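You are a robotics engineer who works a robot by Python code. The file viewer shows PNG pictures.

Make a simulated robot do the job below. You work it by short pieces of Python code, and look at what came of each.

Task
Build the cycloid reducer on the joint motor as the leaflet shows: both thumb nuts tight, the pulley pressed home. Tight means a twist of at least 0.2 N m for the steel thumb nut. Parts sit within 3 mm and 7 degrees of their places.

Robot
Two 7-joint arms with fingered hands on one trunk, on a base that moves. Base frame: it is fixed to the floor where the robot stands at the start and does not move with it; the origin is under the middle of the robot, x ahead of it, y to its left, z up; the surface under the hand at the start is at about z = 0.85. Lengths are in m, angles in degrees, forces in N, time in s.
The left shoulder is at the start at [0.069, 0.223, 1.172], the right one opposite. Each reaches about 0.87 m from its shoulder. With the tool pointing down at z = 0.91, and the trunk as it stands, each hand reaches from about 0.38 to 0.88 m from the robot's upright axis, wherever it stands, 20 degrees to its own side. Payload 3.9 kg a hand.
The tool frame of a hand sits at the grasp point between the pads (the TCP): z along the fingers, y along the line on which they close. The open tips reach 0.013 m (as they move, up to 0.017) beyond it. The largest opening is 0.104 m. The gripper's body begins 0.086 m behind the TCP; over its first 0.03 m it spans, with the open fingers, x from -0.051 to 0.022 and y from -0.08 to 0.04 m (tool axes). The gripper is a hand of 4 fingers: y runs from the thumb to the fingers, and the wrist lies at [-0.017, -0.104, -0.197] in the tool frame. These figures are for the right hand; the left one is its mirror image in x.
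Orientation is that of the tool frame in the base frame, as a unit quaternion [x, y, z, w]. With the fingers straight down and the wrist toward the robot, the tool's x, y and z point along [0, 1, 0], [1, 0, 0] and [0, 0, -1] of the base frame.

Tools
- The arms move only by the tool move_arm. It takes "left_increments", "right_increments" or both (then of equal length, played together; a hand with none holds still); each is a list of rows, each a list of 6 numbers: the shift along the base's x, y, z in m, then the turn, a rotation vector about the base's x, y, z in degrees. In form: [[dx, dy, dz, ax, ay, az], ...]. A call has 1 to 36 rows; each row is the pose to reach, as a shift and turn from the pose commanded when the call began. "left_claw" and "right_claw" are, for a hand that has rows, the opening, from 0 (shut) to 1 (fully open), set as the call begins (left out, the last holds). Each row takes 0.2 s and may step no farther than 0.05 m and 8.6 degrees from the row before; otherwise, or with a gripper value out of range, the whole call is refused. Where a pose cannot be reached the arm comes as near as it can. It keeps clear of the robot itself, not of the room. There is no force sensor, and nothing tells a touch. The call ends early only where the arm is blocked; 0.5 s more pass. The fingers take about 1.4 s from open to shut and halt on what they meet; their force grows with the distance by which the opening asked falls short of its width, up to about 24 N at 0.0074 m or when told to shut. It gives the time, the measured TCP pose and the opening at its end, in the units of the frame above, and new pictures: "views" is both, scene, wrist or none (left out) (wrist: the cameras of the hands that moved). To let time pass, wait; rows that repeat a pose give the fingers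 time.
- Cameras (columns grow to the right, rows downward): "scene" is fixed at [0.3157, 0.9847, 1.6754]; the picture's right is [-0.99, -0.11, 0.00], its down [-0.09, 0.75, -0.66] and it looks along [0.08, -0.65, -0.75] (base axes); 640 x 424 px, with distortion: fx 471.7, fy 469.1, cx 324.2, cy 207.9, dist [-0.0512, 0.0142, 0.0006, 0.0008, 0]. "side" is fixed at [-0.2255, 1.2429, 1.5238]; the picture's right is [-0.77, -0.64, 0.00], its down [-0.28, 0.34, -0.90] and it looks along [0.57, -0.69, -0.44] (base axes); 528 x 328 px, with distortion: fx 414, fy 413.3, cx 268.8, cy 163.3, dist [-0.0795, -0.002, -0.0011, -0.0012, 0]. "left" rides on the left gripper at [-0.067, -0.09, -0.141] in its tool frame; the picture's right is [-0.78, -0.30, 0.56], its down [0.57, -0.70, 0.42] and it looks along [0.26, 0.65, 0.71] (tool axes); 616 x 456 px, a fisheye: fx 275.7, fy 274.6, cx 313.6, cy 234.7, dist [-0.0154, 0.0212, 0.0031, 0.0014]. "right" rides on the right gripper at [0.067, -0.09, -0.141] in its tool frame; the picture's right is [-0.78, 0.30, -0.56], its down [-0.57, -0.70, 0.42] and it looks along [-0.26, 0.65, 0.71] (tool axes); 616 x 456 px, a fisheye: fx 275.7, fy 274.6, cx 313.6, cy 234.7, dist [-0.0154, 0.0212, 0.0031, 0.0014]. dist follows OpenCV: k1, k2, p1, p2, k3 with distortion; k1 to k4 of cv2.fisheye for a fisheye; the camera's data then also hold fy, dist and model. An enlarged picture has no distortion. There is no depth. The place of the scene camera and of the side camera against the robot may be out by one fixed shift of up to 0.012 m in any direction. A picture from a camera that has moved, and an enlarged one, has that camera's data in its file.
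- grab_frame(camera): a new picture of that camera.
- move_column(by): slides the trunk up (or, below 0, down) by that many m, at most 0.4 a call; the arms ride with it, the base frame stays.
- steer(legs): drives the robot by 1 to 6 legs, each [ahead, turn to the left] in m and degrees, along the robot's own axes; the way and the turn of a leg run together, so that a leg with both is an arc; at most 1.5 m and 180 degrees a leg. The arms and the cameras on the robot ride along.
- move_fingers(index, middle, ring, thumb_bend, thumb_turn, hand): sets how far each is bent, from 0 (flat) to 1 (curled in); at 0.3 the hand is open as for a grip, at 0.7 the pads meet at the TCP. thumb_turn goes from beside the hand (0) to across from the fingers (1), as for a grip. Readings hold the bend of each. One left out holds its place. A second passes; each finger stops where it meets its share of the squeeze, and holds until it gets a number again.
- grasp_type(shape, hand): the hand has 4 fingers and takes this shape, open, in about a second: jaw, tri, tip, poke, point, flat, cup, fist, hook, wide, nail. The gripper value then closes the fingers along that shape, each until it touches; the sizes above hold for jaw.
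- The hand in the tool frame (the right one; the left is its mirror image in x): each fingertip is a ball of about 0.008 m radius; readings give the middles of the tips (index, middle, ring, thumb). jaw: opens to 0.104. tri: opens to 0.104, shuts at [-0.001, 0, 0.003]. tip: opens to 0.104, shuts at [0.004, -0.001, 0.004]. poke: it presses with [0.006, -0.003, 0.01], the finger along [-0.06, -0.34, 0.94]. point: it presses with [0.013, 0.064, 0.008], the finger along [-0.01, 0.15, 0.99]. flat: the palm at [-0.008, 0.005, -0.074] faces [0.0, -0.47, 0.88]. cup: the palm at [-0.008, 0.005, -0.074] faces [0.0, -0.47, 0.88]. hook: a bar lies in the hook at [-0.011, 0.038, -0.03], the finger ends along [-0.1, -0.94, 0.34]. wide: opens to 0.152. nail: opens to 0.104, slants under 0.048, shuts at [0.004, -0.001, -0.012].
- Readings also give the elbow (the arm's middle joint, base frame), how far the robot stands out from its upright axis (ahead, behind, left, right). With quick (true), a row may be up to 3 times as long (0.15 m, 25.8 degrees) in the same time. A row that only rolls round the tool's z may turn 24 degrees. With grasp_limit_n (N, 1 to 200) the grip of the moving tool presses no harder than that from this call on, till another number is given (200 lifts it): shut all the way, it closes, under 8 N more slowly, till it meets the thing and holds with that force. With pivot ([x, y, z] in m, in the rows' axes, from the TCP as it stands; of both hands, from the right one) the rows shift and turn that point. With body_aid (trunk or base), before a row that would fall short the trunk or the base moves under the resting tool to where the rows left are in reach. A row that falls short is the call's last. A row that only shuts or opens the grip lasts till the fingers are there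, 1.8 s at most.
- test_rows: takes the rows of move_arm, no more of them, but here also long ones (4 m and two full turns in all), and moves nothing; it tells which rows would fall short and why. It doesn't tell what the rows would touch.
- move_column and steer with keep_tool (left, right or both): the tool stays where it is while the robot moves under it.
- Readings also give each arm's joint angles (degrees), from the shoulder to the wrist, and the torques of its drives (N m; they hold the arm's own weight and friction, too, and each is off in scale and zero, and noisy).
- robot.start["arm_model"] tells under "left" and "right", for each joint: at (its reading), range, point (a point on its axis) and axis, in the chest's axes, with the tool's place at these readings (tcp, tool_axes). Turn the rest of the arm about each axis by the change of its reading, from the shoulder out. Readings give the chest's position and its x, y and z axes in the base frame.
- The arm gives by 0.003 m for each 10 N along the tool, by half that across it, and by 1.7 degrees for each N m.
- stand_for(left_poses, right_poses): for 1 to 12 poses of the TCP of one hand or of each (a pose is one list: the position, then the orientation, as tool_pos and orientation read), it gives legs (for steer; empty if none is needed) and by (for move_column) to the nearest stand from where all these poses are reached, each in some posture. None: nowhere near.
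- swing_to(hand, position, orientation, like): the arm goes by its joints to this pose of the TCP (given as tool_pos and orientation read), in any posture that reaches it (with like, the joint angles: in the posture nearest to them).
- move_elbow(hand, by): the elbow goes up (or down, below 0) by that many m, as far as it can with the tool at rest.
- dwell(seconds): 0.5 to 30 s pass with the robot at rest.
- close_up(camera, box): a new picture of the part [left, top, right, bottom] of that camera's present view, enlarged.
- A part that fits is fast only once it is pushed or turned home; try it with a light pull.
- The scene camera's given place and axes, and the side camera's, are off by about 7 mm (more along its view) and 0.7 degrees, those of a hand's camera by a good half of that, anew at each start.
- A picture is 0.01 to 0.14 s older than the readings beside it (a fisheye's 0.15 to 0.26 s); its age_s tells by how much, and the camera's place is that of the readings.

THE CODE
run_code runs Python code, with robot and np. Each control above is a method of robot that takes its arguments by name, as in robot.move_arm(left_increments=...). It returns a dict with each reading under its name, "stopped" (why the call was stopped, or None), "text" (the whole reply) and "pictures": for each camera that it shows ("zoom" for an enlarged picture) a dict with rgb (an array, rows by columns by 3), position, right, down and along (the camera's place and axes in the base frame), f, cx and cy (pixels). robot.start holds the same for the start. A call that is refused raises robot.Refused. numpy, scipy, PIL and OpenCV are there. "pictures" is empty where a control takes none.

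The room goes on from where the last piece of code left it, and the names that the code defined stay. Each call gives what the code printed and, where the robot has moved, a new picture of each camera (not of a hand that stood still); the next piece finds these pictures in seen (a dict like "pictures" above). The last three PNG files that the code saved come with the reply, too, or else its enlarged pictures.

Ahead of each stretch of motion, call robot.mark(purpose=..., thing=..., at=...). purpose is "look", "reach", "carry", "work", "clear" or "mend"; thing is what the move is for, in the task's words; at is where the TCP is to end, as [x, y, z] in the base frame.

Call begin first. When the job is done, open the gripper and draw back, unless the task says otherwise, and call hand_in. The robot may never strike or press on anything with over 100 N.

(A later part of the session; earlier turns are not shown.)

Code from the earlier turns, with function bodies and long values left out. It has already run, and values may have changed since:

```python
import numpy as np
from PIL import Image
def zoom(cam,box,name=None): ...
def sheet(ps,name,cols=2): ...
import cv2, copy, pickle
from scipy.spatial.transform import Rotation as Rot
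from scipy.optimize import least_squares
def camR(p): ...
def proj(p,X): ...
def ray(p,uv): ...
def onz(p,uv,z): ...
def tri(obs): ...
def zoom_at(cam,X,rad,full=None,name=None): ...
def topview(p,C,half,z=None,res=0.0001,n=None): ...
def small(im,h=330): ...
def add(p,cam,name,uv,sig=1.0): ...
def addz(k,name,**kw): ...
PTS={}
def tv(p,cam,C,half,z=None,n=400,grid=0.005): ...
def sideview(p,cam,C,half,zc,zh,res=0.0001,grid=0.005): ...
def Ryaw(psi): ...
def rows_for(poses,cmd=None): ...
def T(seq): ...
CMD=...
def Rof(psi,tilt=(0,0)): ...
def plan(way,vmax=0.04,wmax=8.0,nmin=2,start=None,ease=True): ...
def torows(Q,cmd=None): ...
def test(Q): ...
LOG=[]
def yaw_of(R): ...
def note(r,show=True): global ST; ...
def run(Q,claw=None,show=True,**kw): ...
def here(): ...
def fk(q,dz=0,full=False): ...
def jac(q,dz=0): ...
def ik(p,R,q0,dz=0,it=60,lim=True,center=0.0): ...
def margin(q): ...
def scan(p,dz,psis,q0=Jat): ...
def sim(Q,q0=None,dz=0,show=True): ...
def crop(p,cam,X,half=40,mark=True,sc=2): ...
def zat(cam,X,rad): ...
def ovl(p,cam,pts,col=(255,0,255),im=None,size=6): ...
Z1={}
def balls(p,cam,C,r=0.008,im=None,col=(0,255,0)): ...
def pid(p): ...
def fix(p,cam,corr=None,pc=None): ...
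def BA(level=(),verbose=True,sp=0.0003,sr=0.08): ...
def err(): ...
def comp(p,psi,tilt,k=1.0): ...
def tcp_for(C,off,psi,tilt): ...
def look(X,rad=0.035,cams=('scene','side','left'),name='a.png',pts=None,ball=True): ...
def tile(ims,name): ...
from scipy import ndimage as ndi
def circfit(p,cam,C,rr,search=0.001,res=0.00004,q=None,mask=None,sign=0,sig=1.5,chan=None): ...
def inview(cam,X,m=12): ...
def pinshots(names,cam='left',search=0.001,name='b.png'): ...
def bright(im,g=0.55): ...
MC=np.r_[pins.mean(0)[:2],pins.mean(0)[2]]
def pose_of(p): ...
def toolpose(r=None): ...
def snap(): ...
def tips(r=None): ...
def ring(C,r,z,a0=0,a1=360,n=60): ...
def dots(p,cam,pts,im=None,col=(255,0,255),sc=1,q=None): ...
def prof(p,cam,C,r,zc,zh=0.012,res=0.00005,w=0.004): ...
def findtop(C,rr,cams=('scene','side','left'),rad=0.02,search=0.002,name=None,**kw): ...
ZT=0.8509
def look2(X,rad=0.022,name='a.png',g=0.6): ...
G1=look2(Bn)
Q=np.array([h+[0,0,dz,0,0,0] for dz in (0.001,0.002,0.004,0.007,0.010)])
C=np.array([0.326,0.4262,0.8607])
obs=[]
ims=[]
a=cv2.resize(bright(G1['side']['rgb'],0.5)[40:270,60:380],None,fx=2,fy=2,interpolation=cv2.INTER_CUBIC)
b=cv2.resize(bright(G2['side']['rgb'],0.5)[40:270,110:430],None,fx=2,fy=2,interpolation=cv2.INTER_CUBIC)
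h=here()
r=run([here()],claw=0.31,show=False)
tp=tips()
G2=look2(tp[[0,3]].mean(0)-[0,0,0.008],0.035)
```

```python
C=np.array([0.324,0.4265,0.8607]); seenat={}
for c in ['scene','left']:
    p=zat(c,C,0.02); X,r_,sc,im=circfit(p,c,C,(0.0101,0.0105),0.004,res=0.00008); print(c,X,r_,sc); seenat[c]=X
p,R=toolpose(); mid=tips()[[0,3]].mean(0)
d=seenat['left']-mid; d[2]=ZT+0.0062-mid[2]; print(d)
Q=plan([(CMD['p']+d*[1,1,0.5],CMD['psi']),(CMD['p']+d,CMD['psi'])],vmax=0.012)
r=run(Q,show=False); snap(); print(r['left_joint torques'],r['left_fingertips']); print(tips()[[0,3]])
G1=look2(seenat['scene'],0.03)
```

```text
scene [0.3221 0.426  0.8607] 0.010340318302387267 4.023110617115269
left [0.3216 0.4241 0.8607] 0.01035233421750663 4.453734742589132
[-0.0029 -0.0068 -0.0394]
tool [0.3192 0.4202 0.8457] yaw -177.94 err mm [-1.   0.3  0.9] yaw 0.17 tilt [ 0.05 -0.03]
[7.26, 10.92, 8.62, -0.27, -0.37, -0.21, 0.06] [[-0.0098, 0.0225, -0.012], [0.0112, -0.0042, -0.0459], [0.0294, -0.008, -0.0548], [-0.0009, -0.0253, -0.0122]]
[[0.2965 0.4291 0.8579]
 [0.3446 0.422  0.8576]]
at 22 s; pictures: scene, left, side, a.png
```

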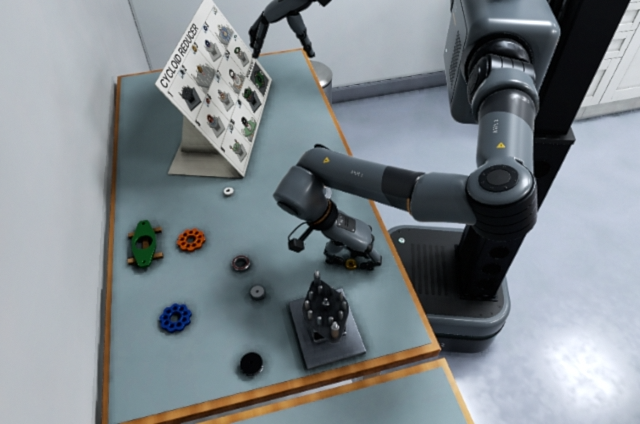

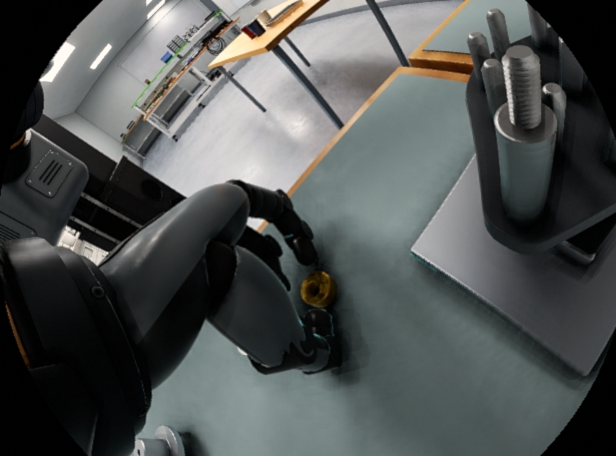

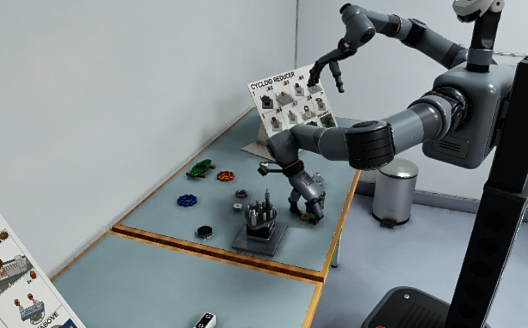

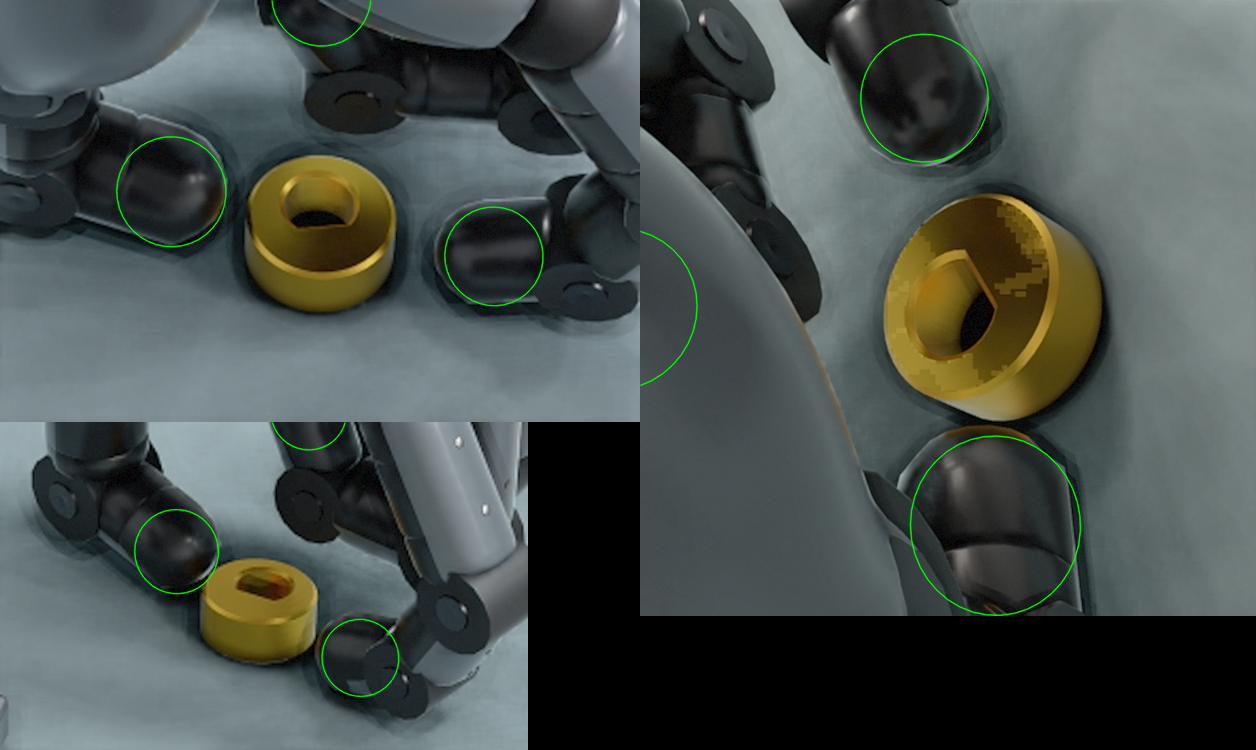

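```python
r=run([here()],claw=0.0,grasp_limit_n=5,show=False); snap(); print(r['time'],r['left_fingertips'],r['left_grip_width'],r['left_joint torques']); print(tips()[[0,3]])
G1=look2(seenat['scene'],0.024)
```

```text
tool [0.3189 0.42   0.8456] yaw -177.93 err mm [-1.3  0.1  0.8] yaw 0.17 tilt [ 0.06 -0.04]
22.6 [[-0.009, 0.0155, -0.012], [0.0112, -0.0042, -0.0459], [0.0294, -0.008, -0.0548], [-0.0015, -0.0201, -0.0131]] 0.0234 [7.45, 10.96, 9.01, -0.52, -0.41, -0.5, -0.04]
[[0.3032 0.4284 0.8577]
 [0.3391 0.4222 0.8584]]
at 23 s; pictures: scene, left, side, a.png
```

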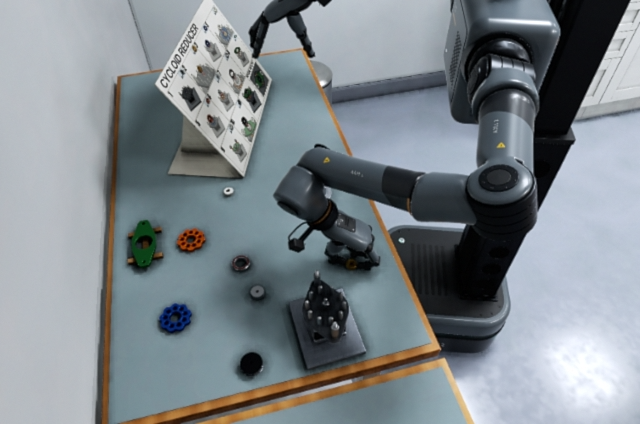

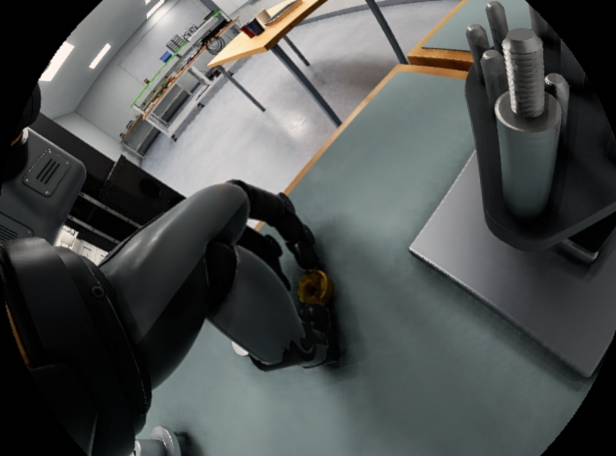

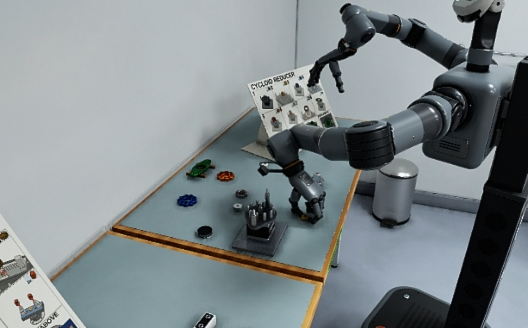

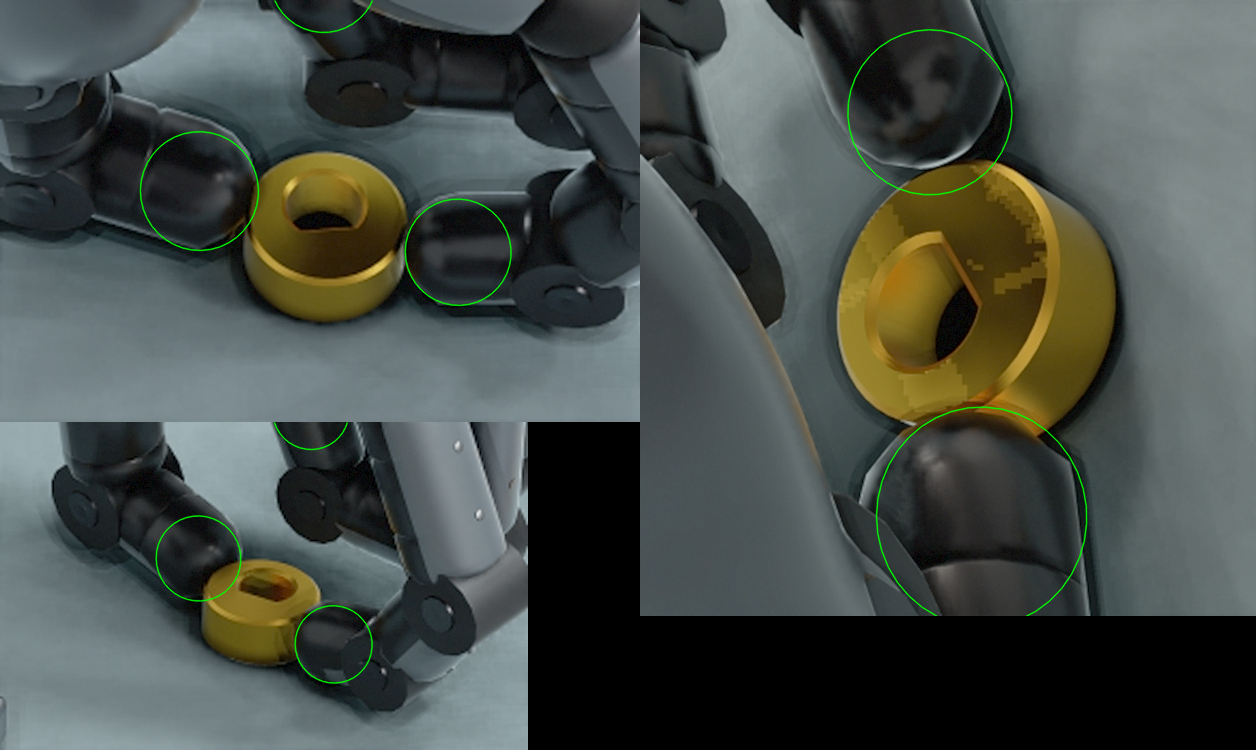

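```python
robot.mark(purpose='carry',thing='brass cam',at=[float(MC[0]),float(MC[1]),0.945])
h=here(); Q=np.array([h+[0,0,dz,0,0,0] for dz in (0.003,0.008,0.012)])
r=run(Q,show=False); snap(); print(r['time'],r['left_fingertips'],r['left_grip_width'],r['left_joint torques']); print(tips()[[0,3]])
G2=look2(tips()[[0,3]].mean(0),0.024)
```

```text
tool [0.3197 0.4191 0.8572] yaw -177.97 err mm [-0.5 -0.8  0.5] yaw 0.14 tilt [ 0.04 -0.11]
23.7 [[-0.0089, 0.0151, -0.0125], [0.011, -0.0037, -0.0532], [0.03, -0.0071, -0.0601], [0.0002, -0.0184, -0.0141]] 0.0183 [8.71, 10.61, 9.15, -0.93, -0.66, -0.64, 0.03]
[[0.3044 0.4274 0.8699]
 [0.3383 0.4195 0.8711]]
at 24 s; pictures: scene, left, side, a.png
```

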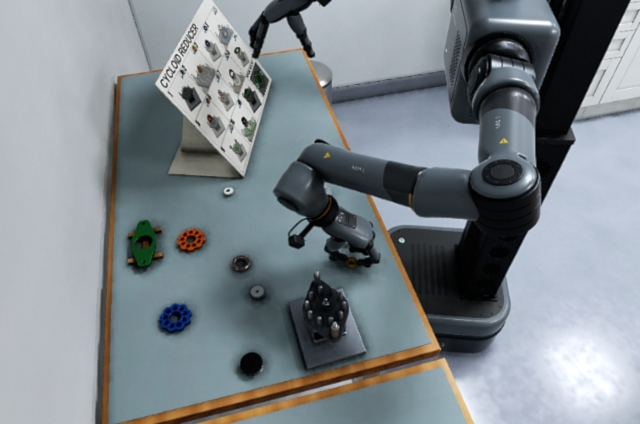

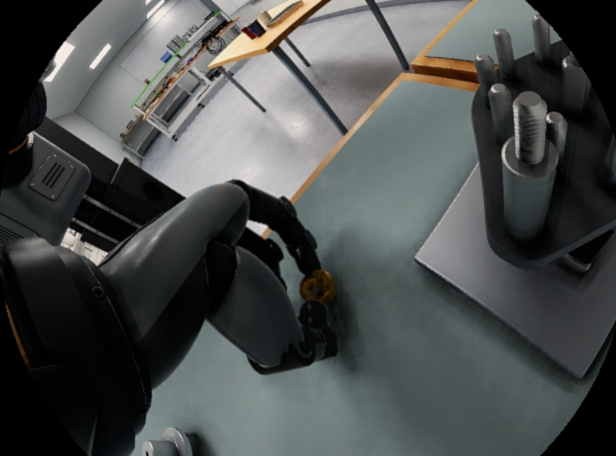

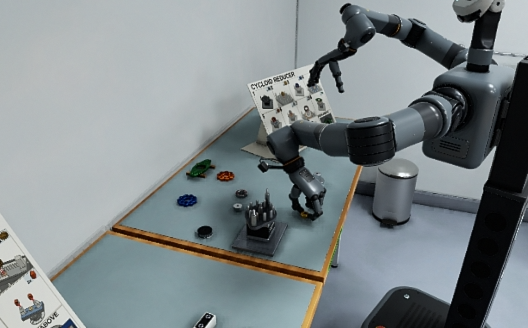

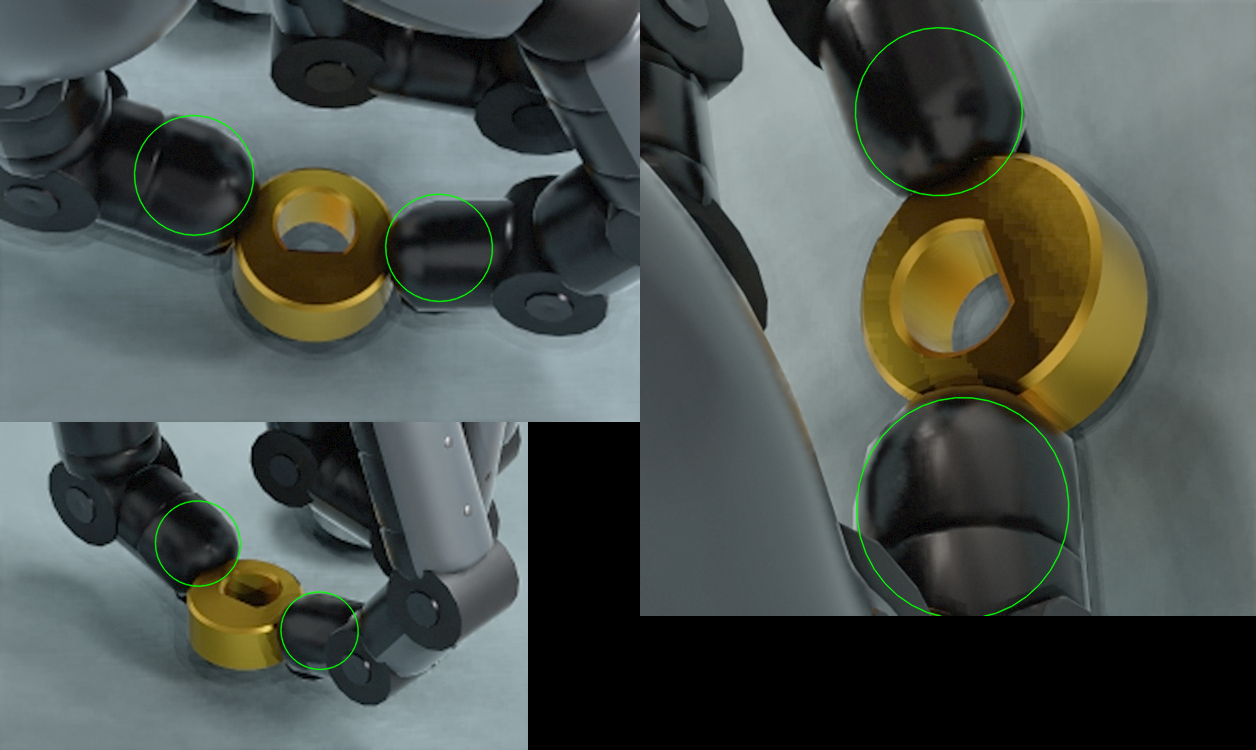

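```python
from scipy.optimize import minimize
def circ(r,z,c=(0,0),n=72,a0=0,a1=360,kind='top'):
    t=np.radians(np.linspace(a0,a1,n,endpoint=(a1-a0)<360))
    return dict(P=np.c_[c[0]+r*np.cos(t),c[1]+r*np.sin(t),np.full(n,z)]/1000,T=np.c_[-np.sin(t),np.cos(t),0*t],N=np.c_[np.cos(t),np.sin(t),0*t],kind=kind)
def seg(a,b,n=12,kind='top',N=(0,0,1)):
    a=np.array(a,float);b=np.array(b,float); T=(b-a)/np.linalg.norm(b-a)
    return dict(P=np.linspace(a,b,n)/1000,T=np.tile(T,(n,1)),N=np.tile(N,(n,1)).astype(float),kind=kind)
def cam_model(e):
    """origin: axis of the D hole in the top face, x toward the flat; e: offset of the cam's own centre along x (mm)"""
    a=np.degrees(np.arccos(4.4/5.95)); b=np.degrees(np.arccos(3.75/5.25))
    return [circ(10.3,0,(e,0)),circ(11,-0.7,(e,0),kind='near'),circ(11,-9.2,(e,0),kind='near'),circ(5.95,0,n=40,a0=a,a1=360-a),seg((4.4,-3.6,0),(4.4,3.6,0),16),
            circ(5.25,-0.7,n=40,a0=b,a1=360-b,kind='far'),seg((3.75,-3.4,-0.7),(3.75,3.4,-0.7),16,'far',(1,0,0))]
def capsules():
    """rough occluders: the fingertip balls"""
    tp=tips(); return [(tp[0],0.0078),(tp[1],0.0078),(tp[3],0.0088)]
def posemat(x): return Rot.from_rotvec(np.radians([x[3],x[4],0])).as_matrix()@Rot.from_euler('z',x[5],degrees=True).as_matrix()
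def fitpose(model,views,x0,free=(0,1,2,3,4,5),rng=(0.0015,4,6),occ=None,dark=0,tries=6,name=None,show=True,sigs=(0.00030,0.00012),wts=None,extra=None):
    """x=(x,y,z,tilt x,tilt y,yaw); views: list of (picture, corrected camera)"""
    x0=np.array(x0,float); R0=posemat(x0); V=[]
    P=np.concatenate([m['P'] for m in model]);T=np.concatenate([m['T'] for m in model]);N=np.concatenate([m['N'] for m in model]);K=np.concatenate([[m['kind']]*len(m['P']) for m in model])
    for p,q in views:
        W=P@R0.T+x0[:3]; d=q['position']-W; L=np.linalg.norm(d,axis=1); d/=L[:,None]; f=((N@R0.T)*d).sum(1)
        ok=(K=='top')|((K=='near')&(f>0.05))|((K=='far')&(f<-0.05))
        for c,r_ in (occ or []):
            t=((c-W)*d).sum(1); ok&=~((np.linalg.norm(c-W-d*t[:,None],axis=1)<r_)&(t>-r_*0.6))
        if extra is not None: ok&=extra(W,d,q)
        uv=proj(q,W); H,Wd=p['rgb'].shape[:2]; ok&=(uv[:,0]>8)&(uv[:,0]<Wd-8)&(uv[:,1]>8)&(uv[:,1]<H-8)
        tt=proj(q,W+1e-5*T@R0.T)-uv; tt/=np.linalg.norm(tt,axis=1,keepdims=True); nn=np.c_[-tt[:,1],tt[:,0]]
        ppm=np.linalg.norm(proj(q,x0[:3]+0.001*q['right'])-proj(q,x0[:3]))/0.001
        g=np.sqrt(p['rgb'].astype(np.float32)/255)*255
        if dark:
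            mx=ndi.maximum_filter(p['rgb'].max(2),max(3,int(ppm*0.0015))); ok[ok]&=mx[uv[ok,1].astype(int),uv[ok,0].astype(int)]>dark
        Gs=[]
        for s in sigs:
            gs=ndi.gaussian_filter(g,(max(s*ppm,0.8),)*2+(0,)); gy,gx=np.gradient(gs,axis=(0,1)); Gs.append(np.concatenate([gx,gy],2)*max(s*ppm,1.5))
        V.append((q,camR(q),P[ok],nn[ok],Gs))
    wts=wts or [1]*len(V)
    def score(x,l):
        R=posemat(x); tot=0
        for w,(q,Rc,Pk,nn,Gs) in zip(wts,V):
            if not len(Pk): continue
            c=(Pk@R.T+x[:3]-q['position'])@Rc; u=q['f']*c[:,0]/c[:,2]+q['cx']; v=q['f']*c[:,1]/c[:,2]+q['cy']
            G=Gs[l]; u=np.clip(u,0,G.shape[1]-1.01); v=np.clip(v,0,G.shape[0]-1.01); i=v.astype(int); j=u.astype(int); a=(v-i)[:,None]; b=(u-j)[:,None]
            S=(G[i,j]*(1-b)+G[i,j+1]*b)*(1-a)+(G[i+1,j]*(1-b)+G[i+1,j+1]*b)*a
            e=S[:,:3]*nn[:,:1]+S[:,3:]*nn[:,1:]; tot+=w*((e*e).sum(1)**0.3).sum()
        return tot
    free=list(free); sc=np.array([rng[0]]*3+[rng[1]]*2+[rng[2]])[free]
    def mk(y): x=x0.copy(); x[free]+=y*sc; return x
    rs=np.random.RandomState(0); cand=np.r_[np.zeros((1,len(free))),rs.uniform(-1,1,(150*len(free),len(free)))]
    cand=cand[np.argsort([-score(mk(y),0) for y in cand])[:tries]]; best=None
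    for y in cand:
        for l,st in ((0,0.25),(len(sigs)-1,0.08),(len(sigs)-1,0.03)):
            r=minimize(lambda y:-score(mk(y),l),y,method='Nelder-Mead',options=dict(initial_simplex=np.r_[y[None],y+st*np.eye(len(y))],xatol=3e-3,fatol=0.05,maxfev=500)); y=r.x
        if best is None or r.fun<best[0]: best=(r.fun,y)
    x=mk(best[1])
    if show: print('fit',x[:3],'tilt',np.round(x[3:5],1),'yaw %.1f'%x[5],'score %.1f'%(-best[0]/sum(w*len(v[2]) for w,v in zip(wts,V))),[len(v[2]) for v in V])
    if name:
        ims=[dots(p,None,v[2]@posemat(x).T+x[:3],im=bright(p['rgb'],0.7),q=q) for (p,q),v in zip(views,V)]
        tile(ims,name)
    return x
def VW(F): return [(F[c],fix(F[c],c)) for c in F]
BR=cam_model(2.0)
x=fitpose(BR,VW(G2)[:2],[0.3215,0.4222,0.869,0,0,96],rng=(0.003,8,8),occ=capsules(),name='a.png')
xl=fitpose(BR,VW(G2)[2:],x,rng=(0.002,5,5),occ=capsules(),name='b.png')
r=robot.dwell(seconds=1.5); note(r,False); snap(); print(r['left_fingertips'])
G3={c:zat(c,tips()[[0,3]].mean(0),0.024) for c in ['scene','side','left']}
x2=fitpose(BR,VW(G3)[:2],x,occ=capsules()); xl2=fitpose(BR,VW(G3)[2:],xl,occ=capsules())
```

```text
fit [0.3212 0.4263 0.8716] tilt [-6.2 -0.5] yaw 94.0 score 7.8 [197, 178]
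fit [0.3219 0.4249 0.8722] tilt [-6.8 -1.2] yaw 92.0 score 6.5 [195]
tool [0.3198 0.419  0.857 ] yaw -177.97 err mm [-0.4 -0.8  0.3] yaw 0.14 tilt [ 0.03 -0.09]
[[-0.0072, 0.014, -0.0112], [0.011, -0.0037, -0.0532], [0.03, -0.0071, -0.0601], [-0.0001, -0.0196, -0.0135]]
fit [0.3218 0.4262 0.8707] tilt [-6.7 -1.8] yaw 92.0 score 7.8 [209, 191]
fit [0.3227 0.4249 0.8714] tilt [-7.2 -1.9] yaw 92.0 score 6.4 [202]
at 25 s; pictures: scene, side, a.png, b.png
```

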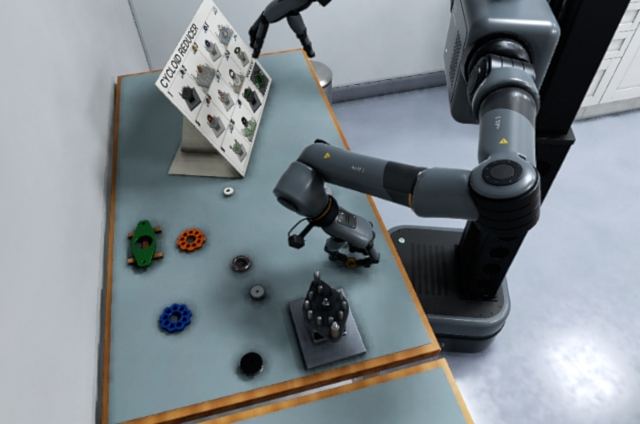

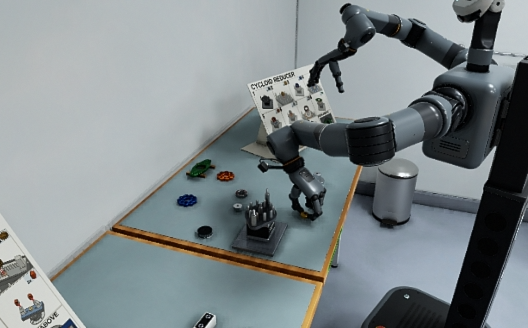

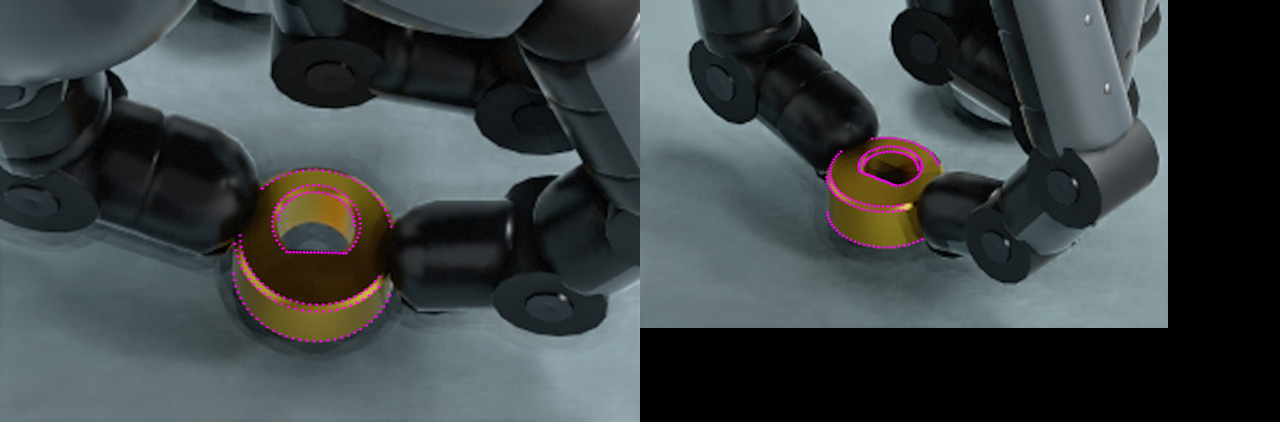

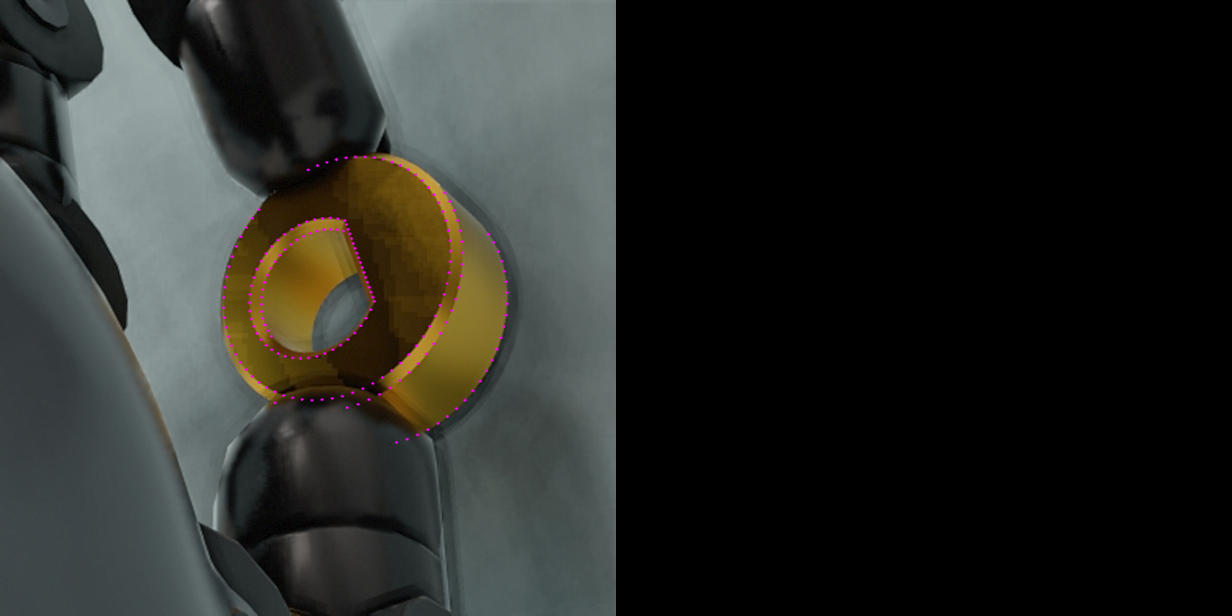

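```python
def same(p,ref):
    """resample zoom p into the pixel grid of zoom ref (same camera pose assumed)"""
    s=ref['f']/p['f']; M=np.array([[s,0,ref['cx']-s*p['cx']],[0,s,ref['cy']-s*p['cy']]])
    return cv2.warpAffine(p['rgb'],M,ref['rgb'].shape[1::-1],flags=cv2.INTER_CUBIC)
def ana(a,b):
    ga=bright(a,0.5).mean(2); gb=bright(b,0.5).mean(2); return np.stack([ga,gb,gb],2).astype(np.uint8)
tile([ana(G2[c]['rgb'],same(G3[c],G2[c])) for c in G2],'a.png')
tile([bright(G3[c]['rgb'],0.5) for c in G2],'b.png')
```

```text
at 25 s; pictures: a.png, b.png
```

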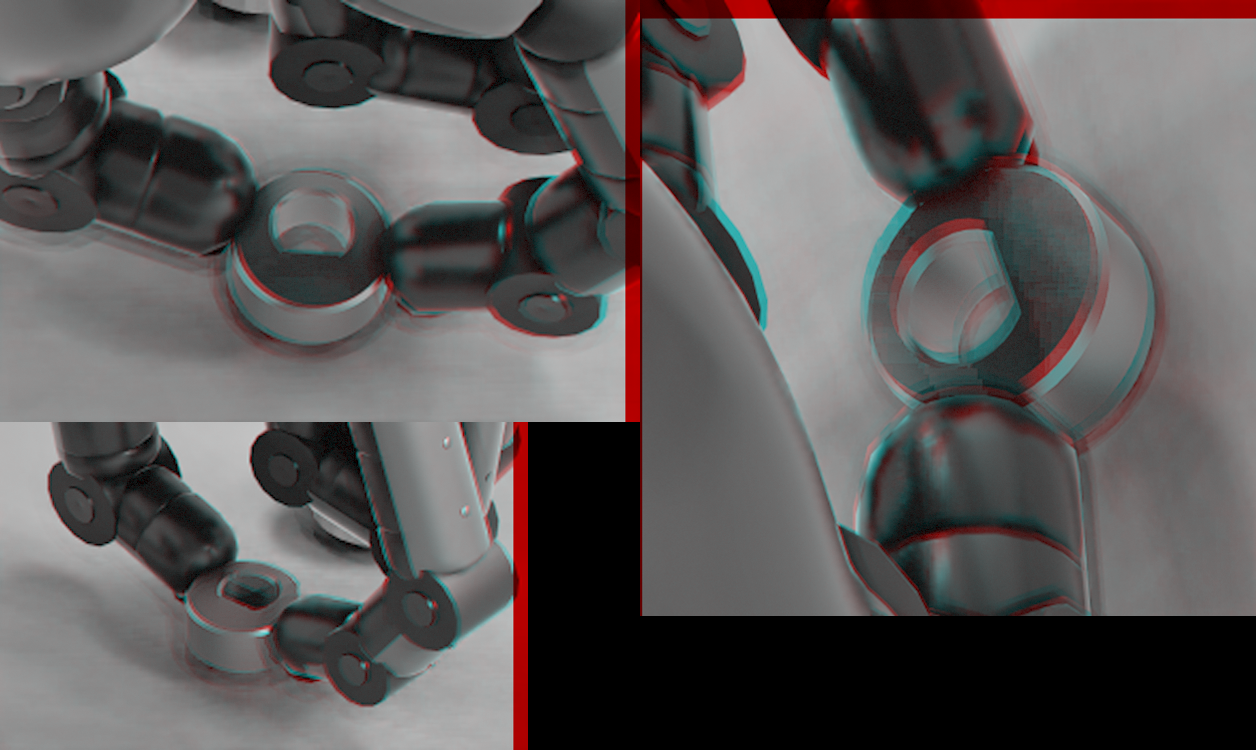

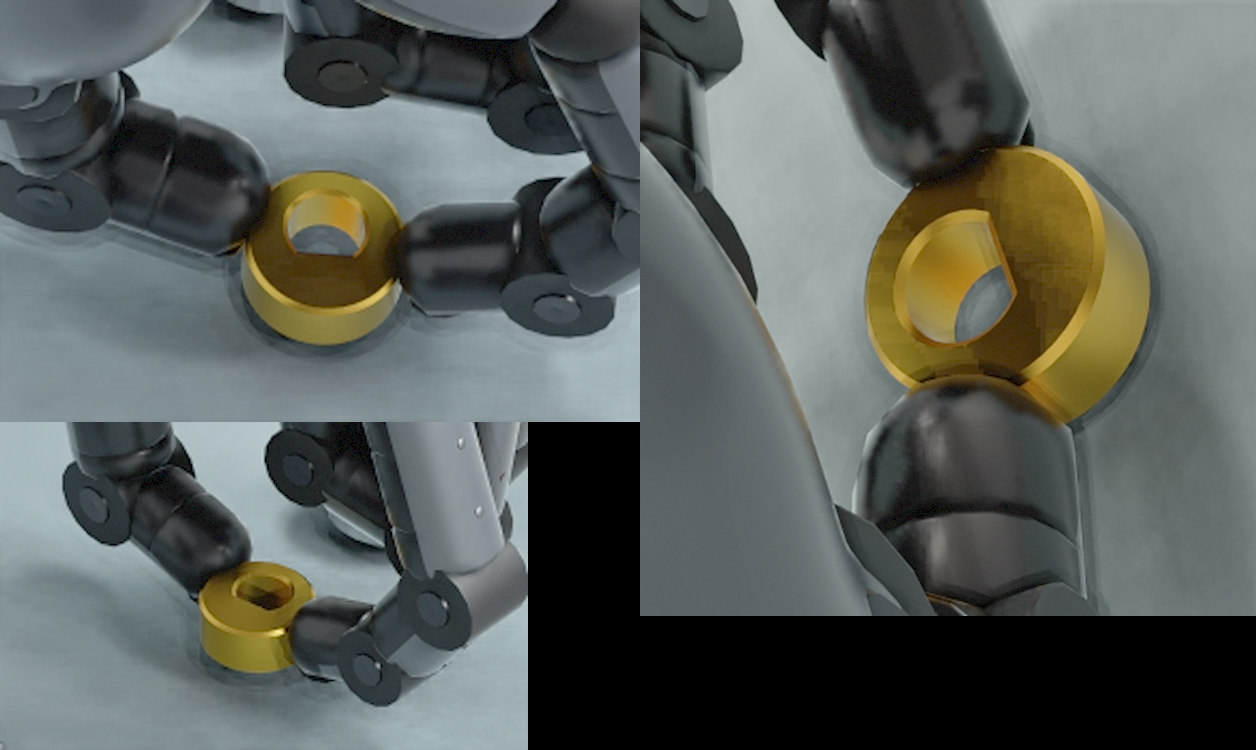

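```python
r=robot.dwell(seconds=3); note(r,False); snap(); print(r['left_fingertips'])
G4={c:zat(c,tips()[[0,3]].mean(0),0.024) for c in ['scene','side','left']}
x3=fitpose(BR,VW(G4)[:2],x2,rng=(0.003,8,8),occ=capsules()); xl3=fitpose(BR,VW(G4)[2:],xl2,rng=(0.003,8,8),occ=capsules())
tile([bright(G4[c]['rgb'],0.5) for c in G2],'b.png')
```

```text
tool [0.3198 0.4191 0.857 ] yaw -177.97 err mm [-0.4 -0.8  0.3] yaw 0.14 tilt [ 0.03 -0.1 ]
[[-0.0082, 0.0143, -0.0116], [0.0118, -0.0047, -0.0513], [0.03, -0.0071, -0.0601], [-0.0004, -0.0193, -0.0134]]
fit [0.3223 0.4264 0.8708] tilt [-5.2  2.1] yaw 92.6 score 7.9 [202, 193]
fit [0.3232 0.425  0.8713] tilt [-5.7  2.1] yaw 92.7 score 6.6 [187]
at 28 s; pictures: scene, side, b.png
```

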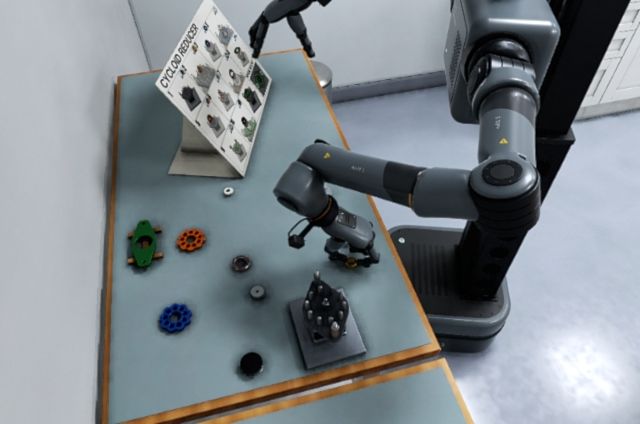

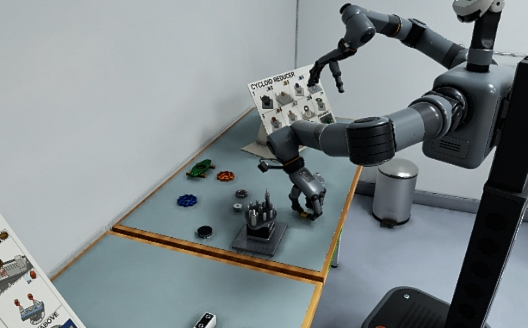

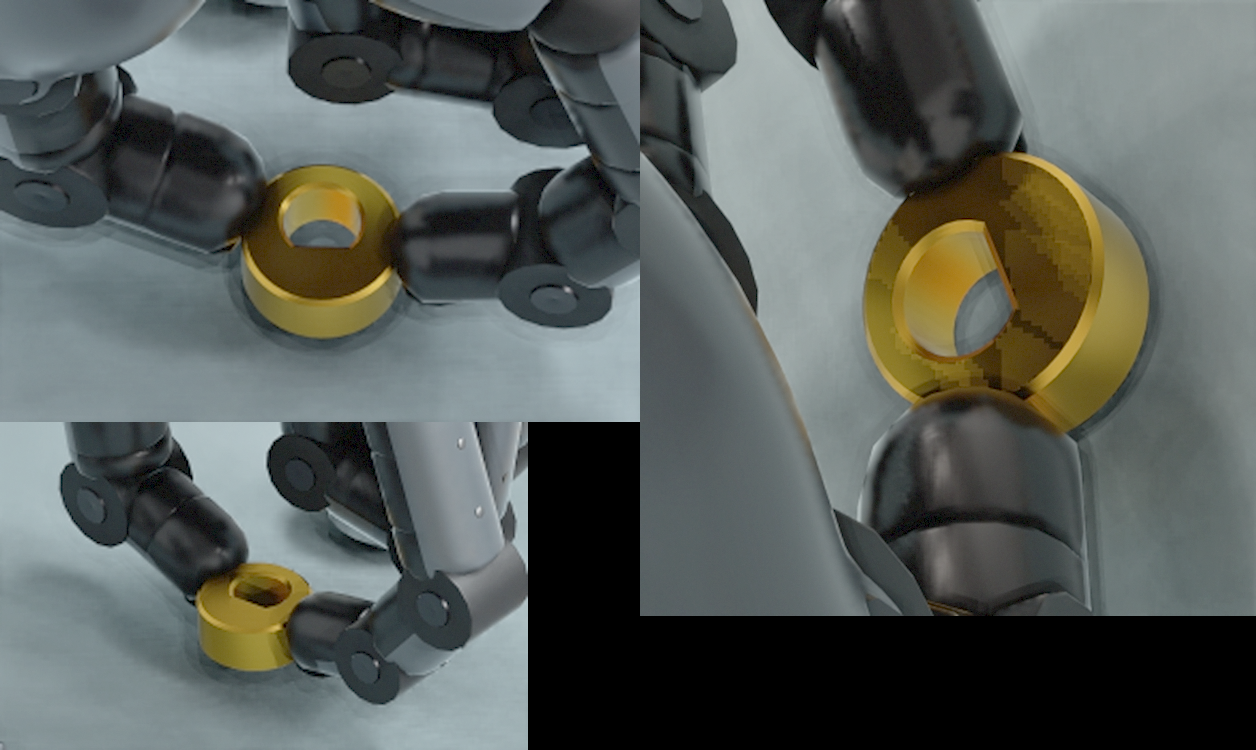

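```python
def to_cmd(p,R,near):
    """split a tool rotation into yaw (near a value) and small tilt"""
    s=least_squares(lambda v:Rot.from_matrix(Rof(v[0],v[1:]).T@R).as_rotvec(),[near,0,0],x_scale=10); return (np.asarray(p),float(s.x[0]),s.x[1:])
def cmd_for(xnow,xdes,dpsi=None):
    D=posemat(xdes)@posemat(xnow).T
    dpsi=xdes[5]-xnow[5] if dpsi is None else dpsi
    return to_cmd(np.asarray(xdes[:3])+D@(CMD['p']-xnow[:3]),D@CMD['R'],CMD['psi']+dpsi)
pins=np.array([PTS['pin%d'%i] for i in range(10)]); MC=pins.mean(0); print(MC,PTS['tip'])
d=PTS['stud1']-PTS['stud2']; A0=np.degrees(np.arctan2(d[1],d[0])); print(A0)
g=cmd_for(x3,np.array([MC[0],MC[1],0.9745,0,0,A0+360])); print(g)
Q=plan([([0.319,0.423,0.915],-172,CMD['tilt']),([0.322,0.46,0.975],-140,CMD['tilt']),([0.345,0.55,0.99],-55,g[2]*0.6),(g[0]+[0,0,0.018],g[1]-8,g[2]),g],wmax=8.2)
test(Q); print(np.round(Q[::3],3))
```

```text
[0.3598 0.5721 0.9494] [0.3597 0.5721 0.9587]
-67.69101696728694
(array([0.3596, 0.5775, 0.9599]), 21.666192700885528, array([ 1.6004, -5.0515]))
27 rows: left hand would fall short: row 24, 25, 26, 27 (row 24: joint 6, 7 at its end (1 is at the shoulder); short by 0.002 m and 177.0 degrees; another posture of the arm reaches the last pose; with body_aid the robot looks for a place from which the rows are in reach)
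[[   0.32     0.42     0.877 -176.662   -0.706    0.074]
 [   0.32     0.439    0.956 -156.833   -0.706    0.074]
 [   0.323    0.469    0.978 -132.531   -0.678    0.026]
 [   0.329    0.498    0.984 -108.244   -0.275   -0.661]
 [   0.337    0.526    0.988  -83.976    0.354   -1.786]
 [   0.344    0.547    0.99   -59.704    0.893   -2.867]
 [   0.35     0.561    0.989  -35.421    1.212   -3.755]
 [   0.357    0.573    0.986  -11.137    1.482   -4.637]
 [   0.36     0.578    0.978   13.161    1.6     -5.051]]
at 28 s; pictures: scene, side
```

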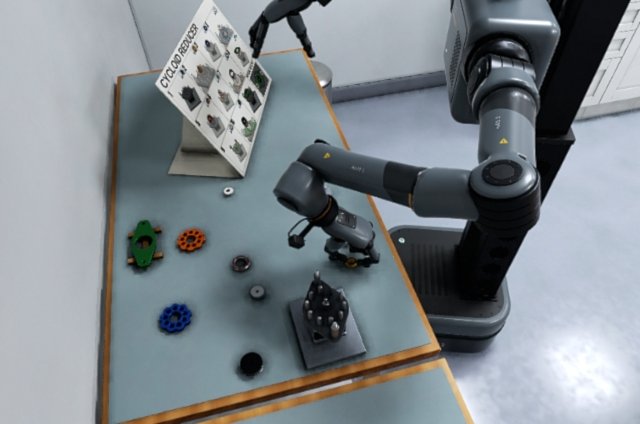

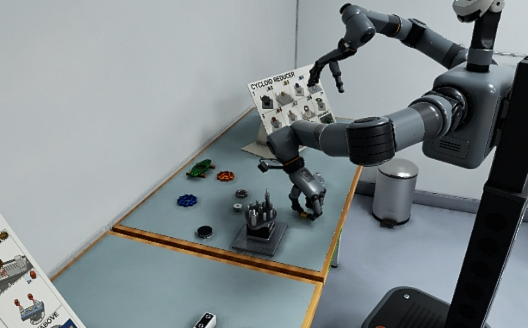

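```python
def rows_for(poses,cmd=None):
    cmd=cmd or CMD; out=[]; prev=np.zeros(3)
    for p,R in poses:
        v=np.degrees(Rot.from_matrix(R@cmd['R'].T).as_rotvec()); a=np.linalg.norm(v)
        if a>1e-6:
            w=v*(a-360)/a
            if np.linalg.norm(w-prev)<np.linalg.norm(v-prev): v=w
        prev=v; out.append(list(map(float,np.r_[np.asarray(p)-cmd['p'],v])))
    return out
def ok(Q): return 'every row' in test(Q)['text']
if ok(Q):
    r=run(Q,show=False); snap(); print(r['time'],r['left_fingertips'],r['left_joint angles'],r['stopped'])
    xd=np.array([MC[0],MC[1],0.9745,0,0,A0])
    G={c:zat(c,xd[:3]-[0,0,0.012],0.028) for c in ['scene','side','left']}
    x=fitpose(BR,VW(G)[:2],xd,rng=(0.003,6,6),occ=capsules(),name='a.png')
    xl=fitpose(BR,VW(G)[2:],x,rng=(0.002,4,4),occ=capsules(),name='b.png')
```

```text
27 rows: every row is in reach
tool [0.3604 0.5789 0.9594] yaw 21.54 err mm [ 0.8  1.3 -0.5] yaw -0.06 tilt [ 0.   -0.12]
34.0 [[-0.0082, 0.0143, -0.0116], [0.0118, -0.0047, -0.0513], [0.0296, -0.006, -0.0586], [-0.0002, -0.0183, -0.013]] [22.3, 142.8, -63.6, 123.0, 135.8, -11.2, 0.2] None
fit [0.359  0.5754 0.9764] tilt [1.  4.6] yaw -71.9 score 5.3 [123, 179]
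fit [0.3597 0.5739 0.9742] tilt [1.4 3.4] yaw -70.2 score 9.4 [182]
at 34 s; pictures: scene, left, side, a.png, b.png
```

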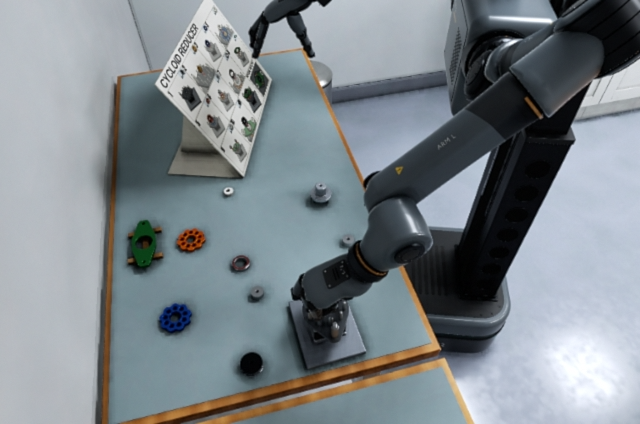

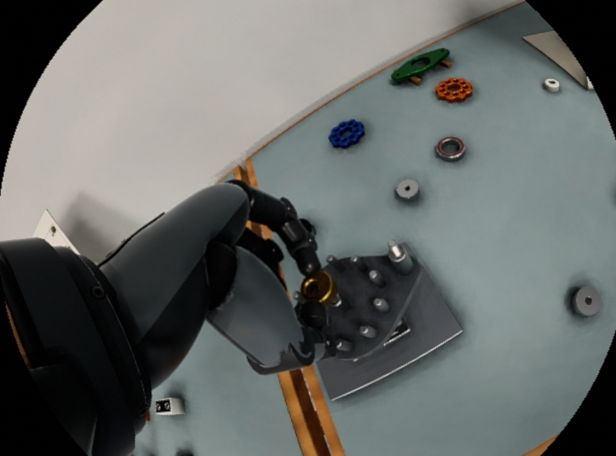

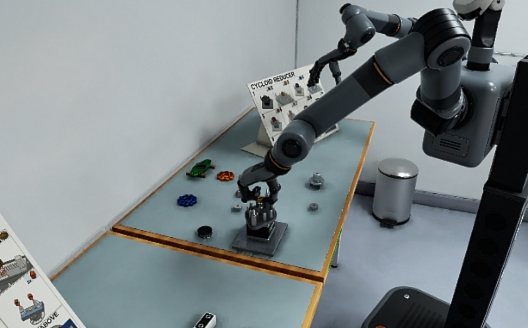

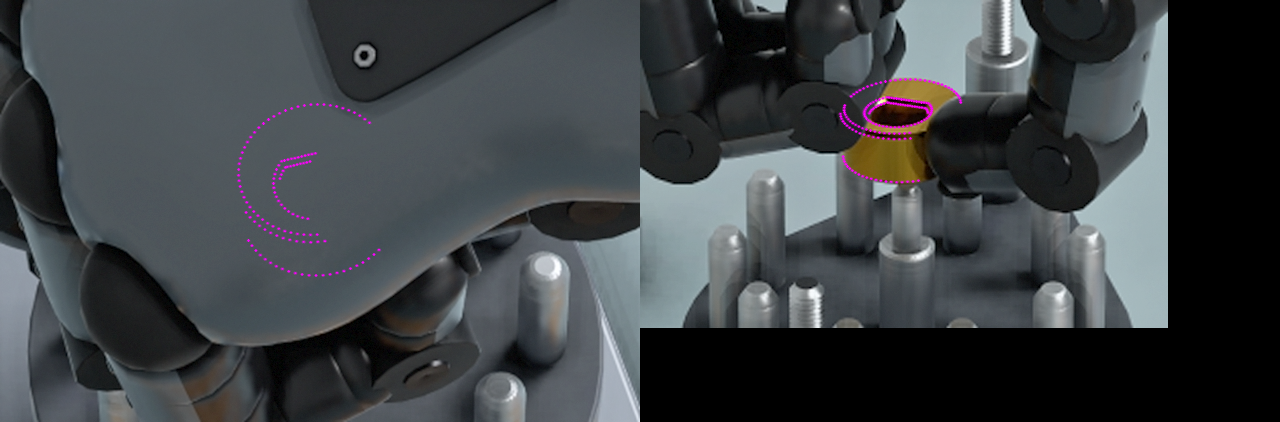

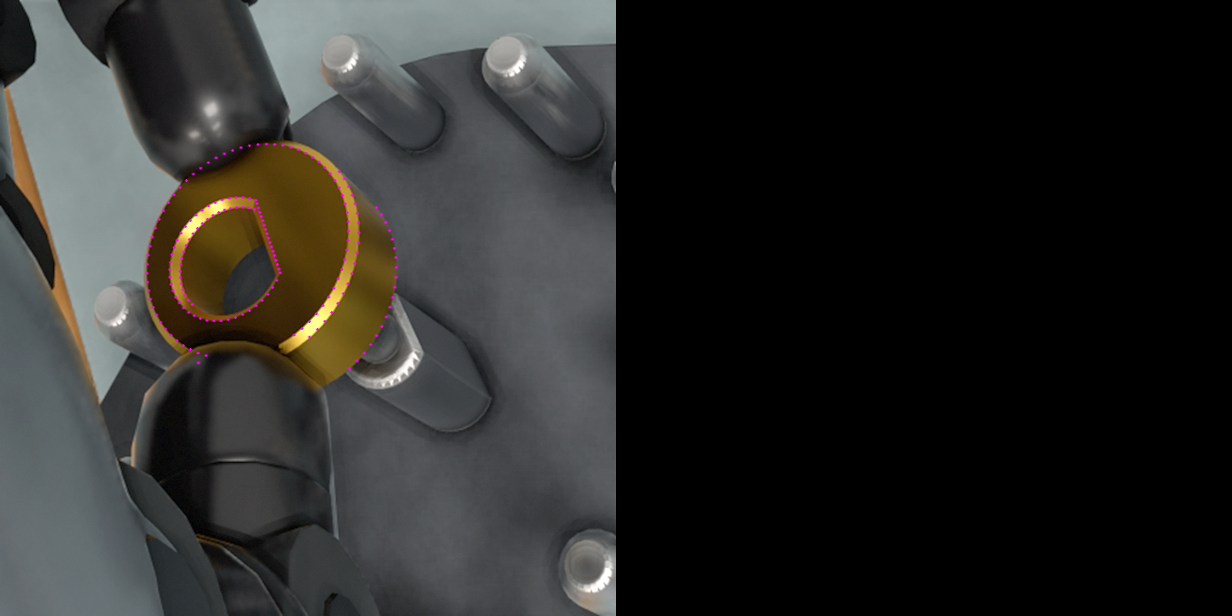

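```python
ims=[]
for n,w in [('pin1',0.005),('pin2',0.005),('pin9',0.005),('stud1',0.007)]:
    p=zat('left',PTS[n]-[0,0,0.002],0.007); im=sideview(p,'left',PTS[n],w,PTS[n][2]-0.002,0.007,res=0.00004,grid=0.001); ims.append(im)
p=zat('side',PTS['pin4']+[0,0,0.01],0.02); ims.append(sideview(p,'side',PTS['pin4'],0.005,PTS['pin4'][2]-0.002,0.007,res=0.00004,grid=0.001))
Image.fromarray(np.concatenate(ims,1)).save('a.png')
p=zat('left',MC-[0,0,0.005],0.012)
sheet([tv(p,'left',MC,0.008,z=0.9472,n=500,grid=0.002),tv(Z1['m1'],'left',MC,0.008,z=0.9472,n=500,grid=0.002)],'b.png')
```

```text
at 34 s; pictures: a.png, b.png
```

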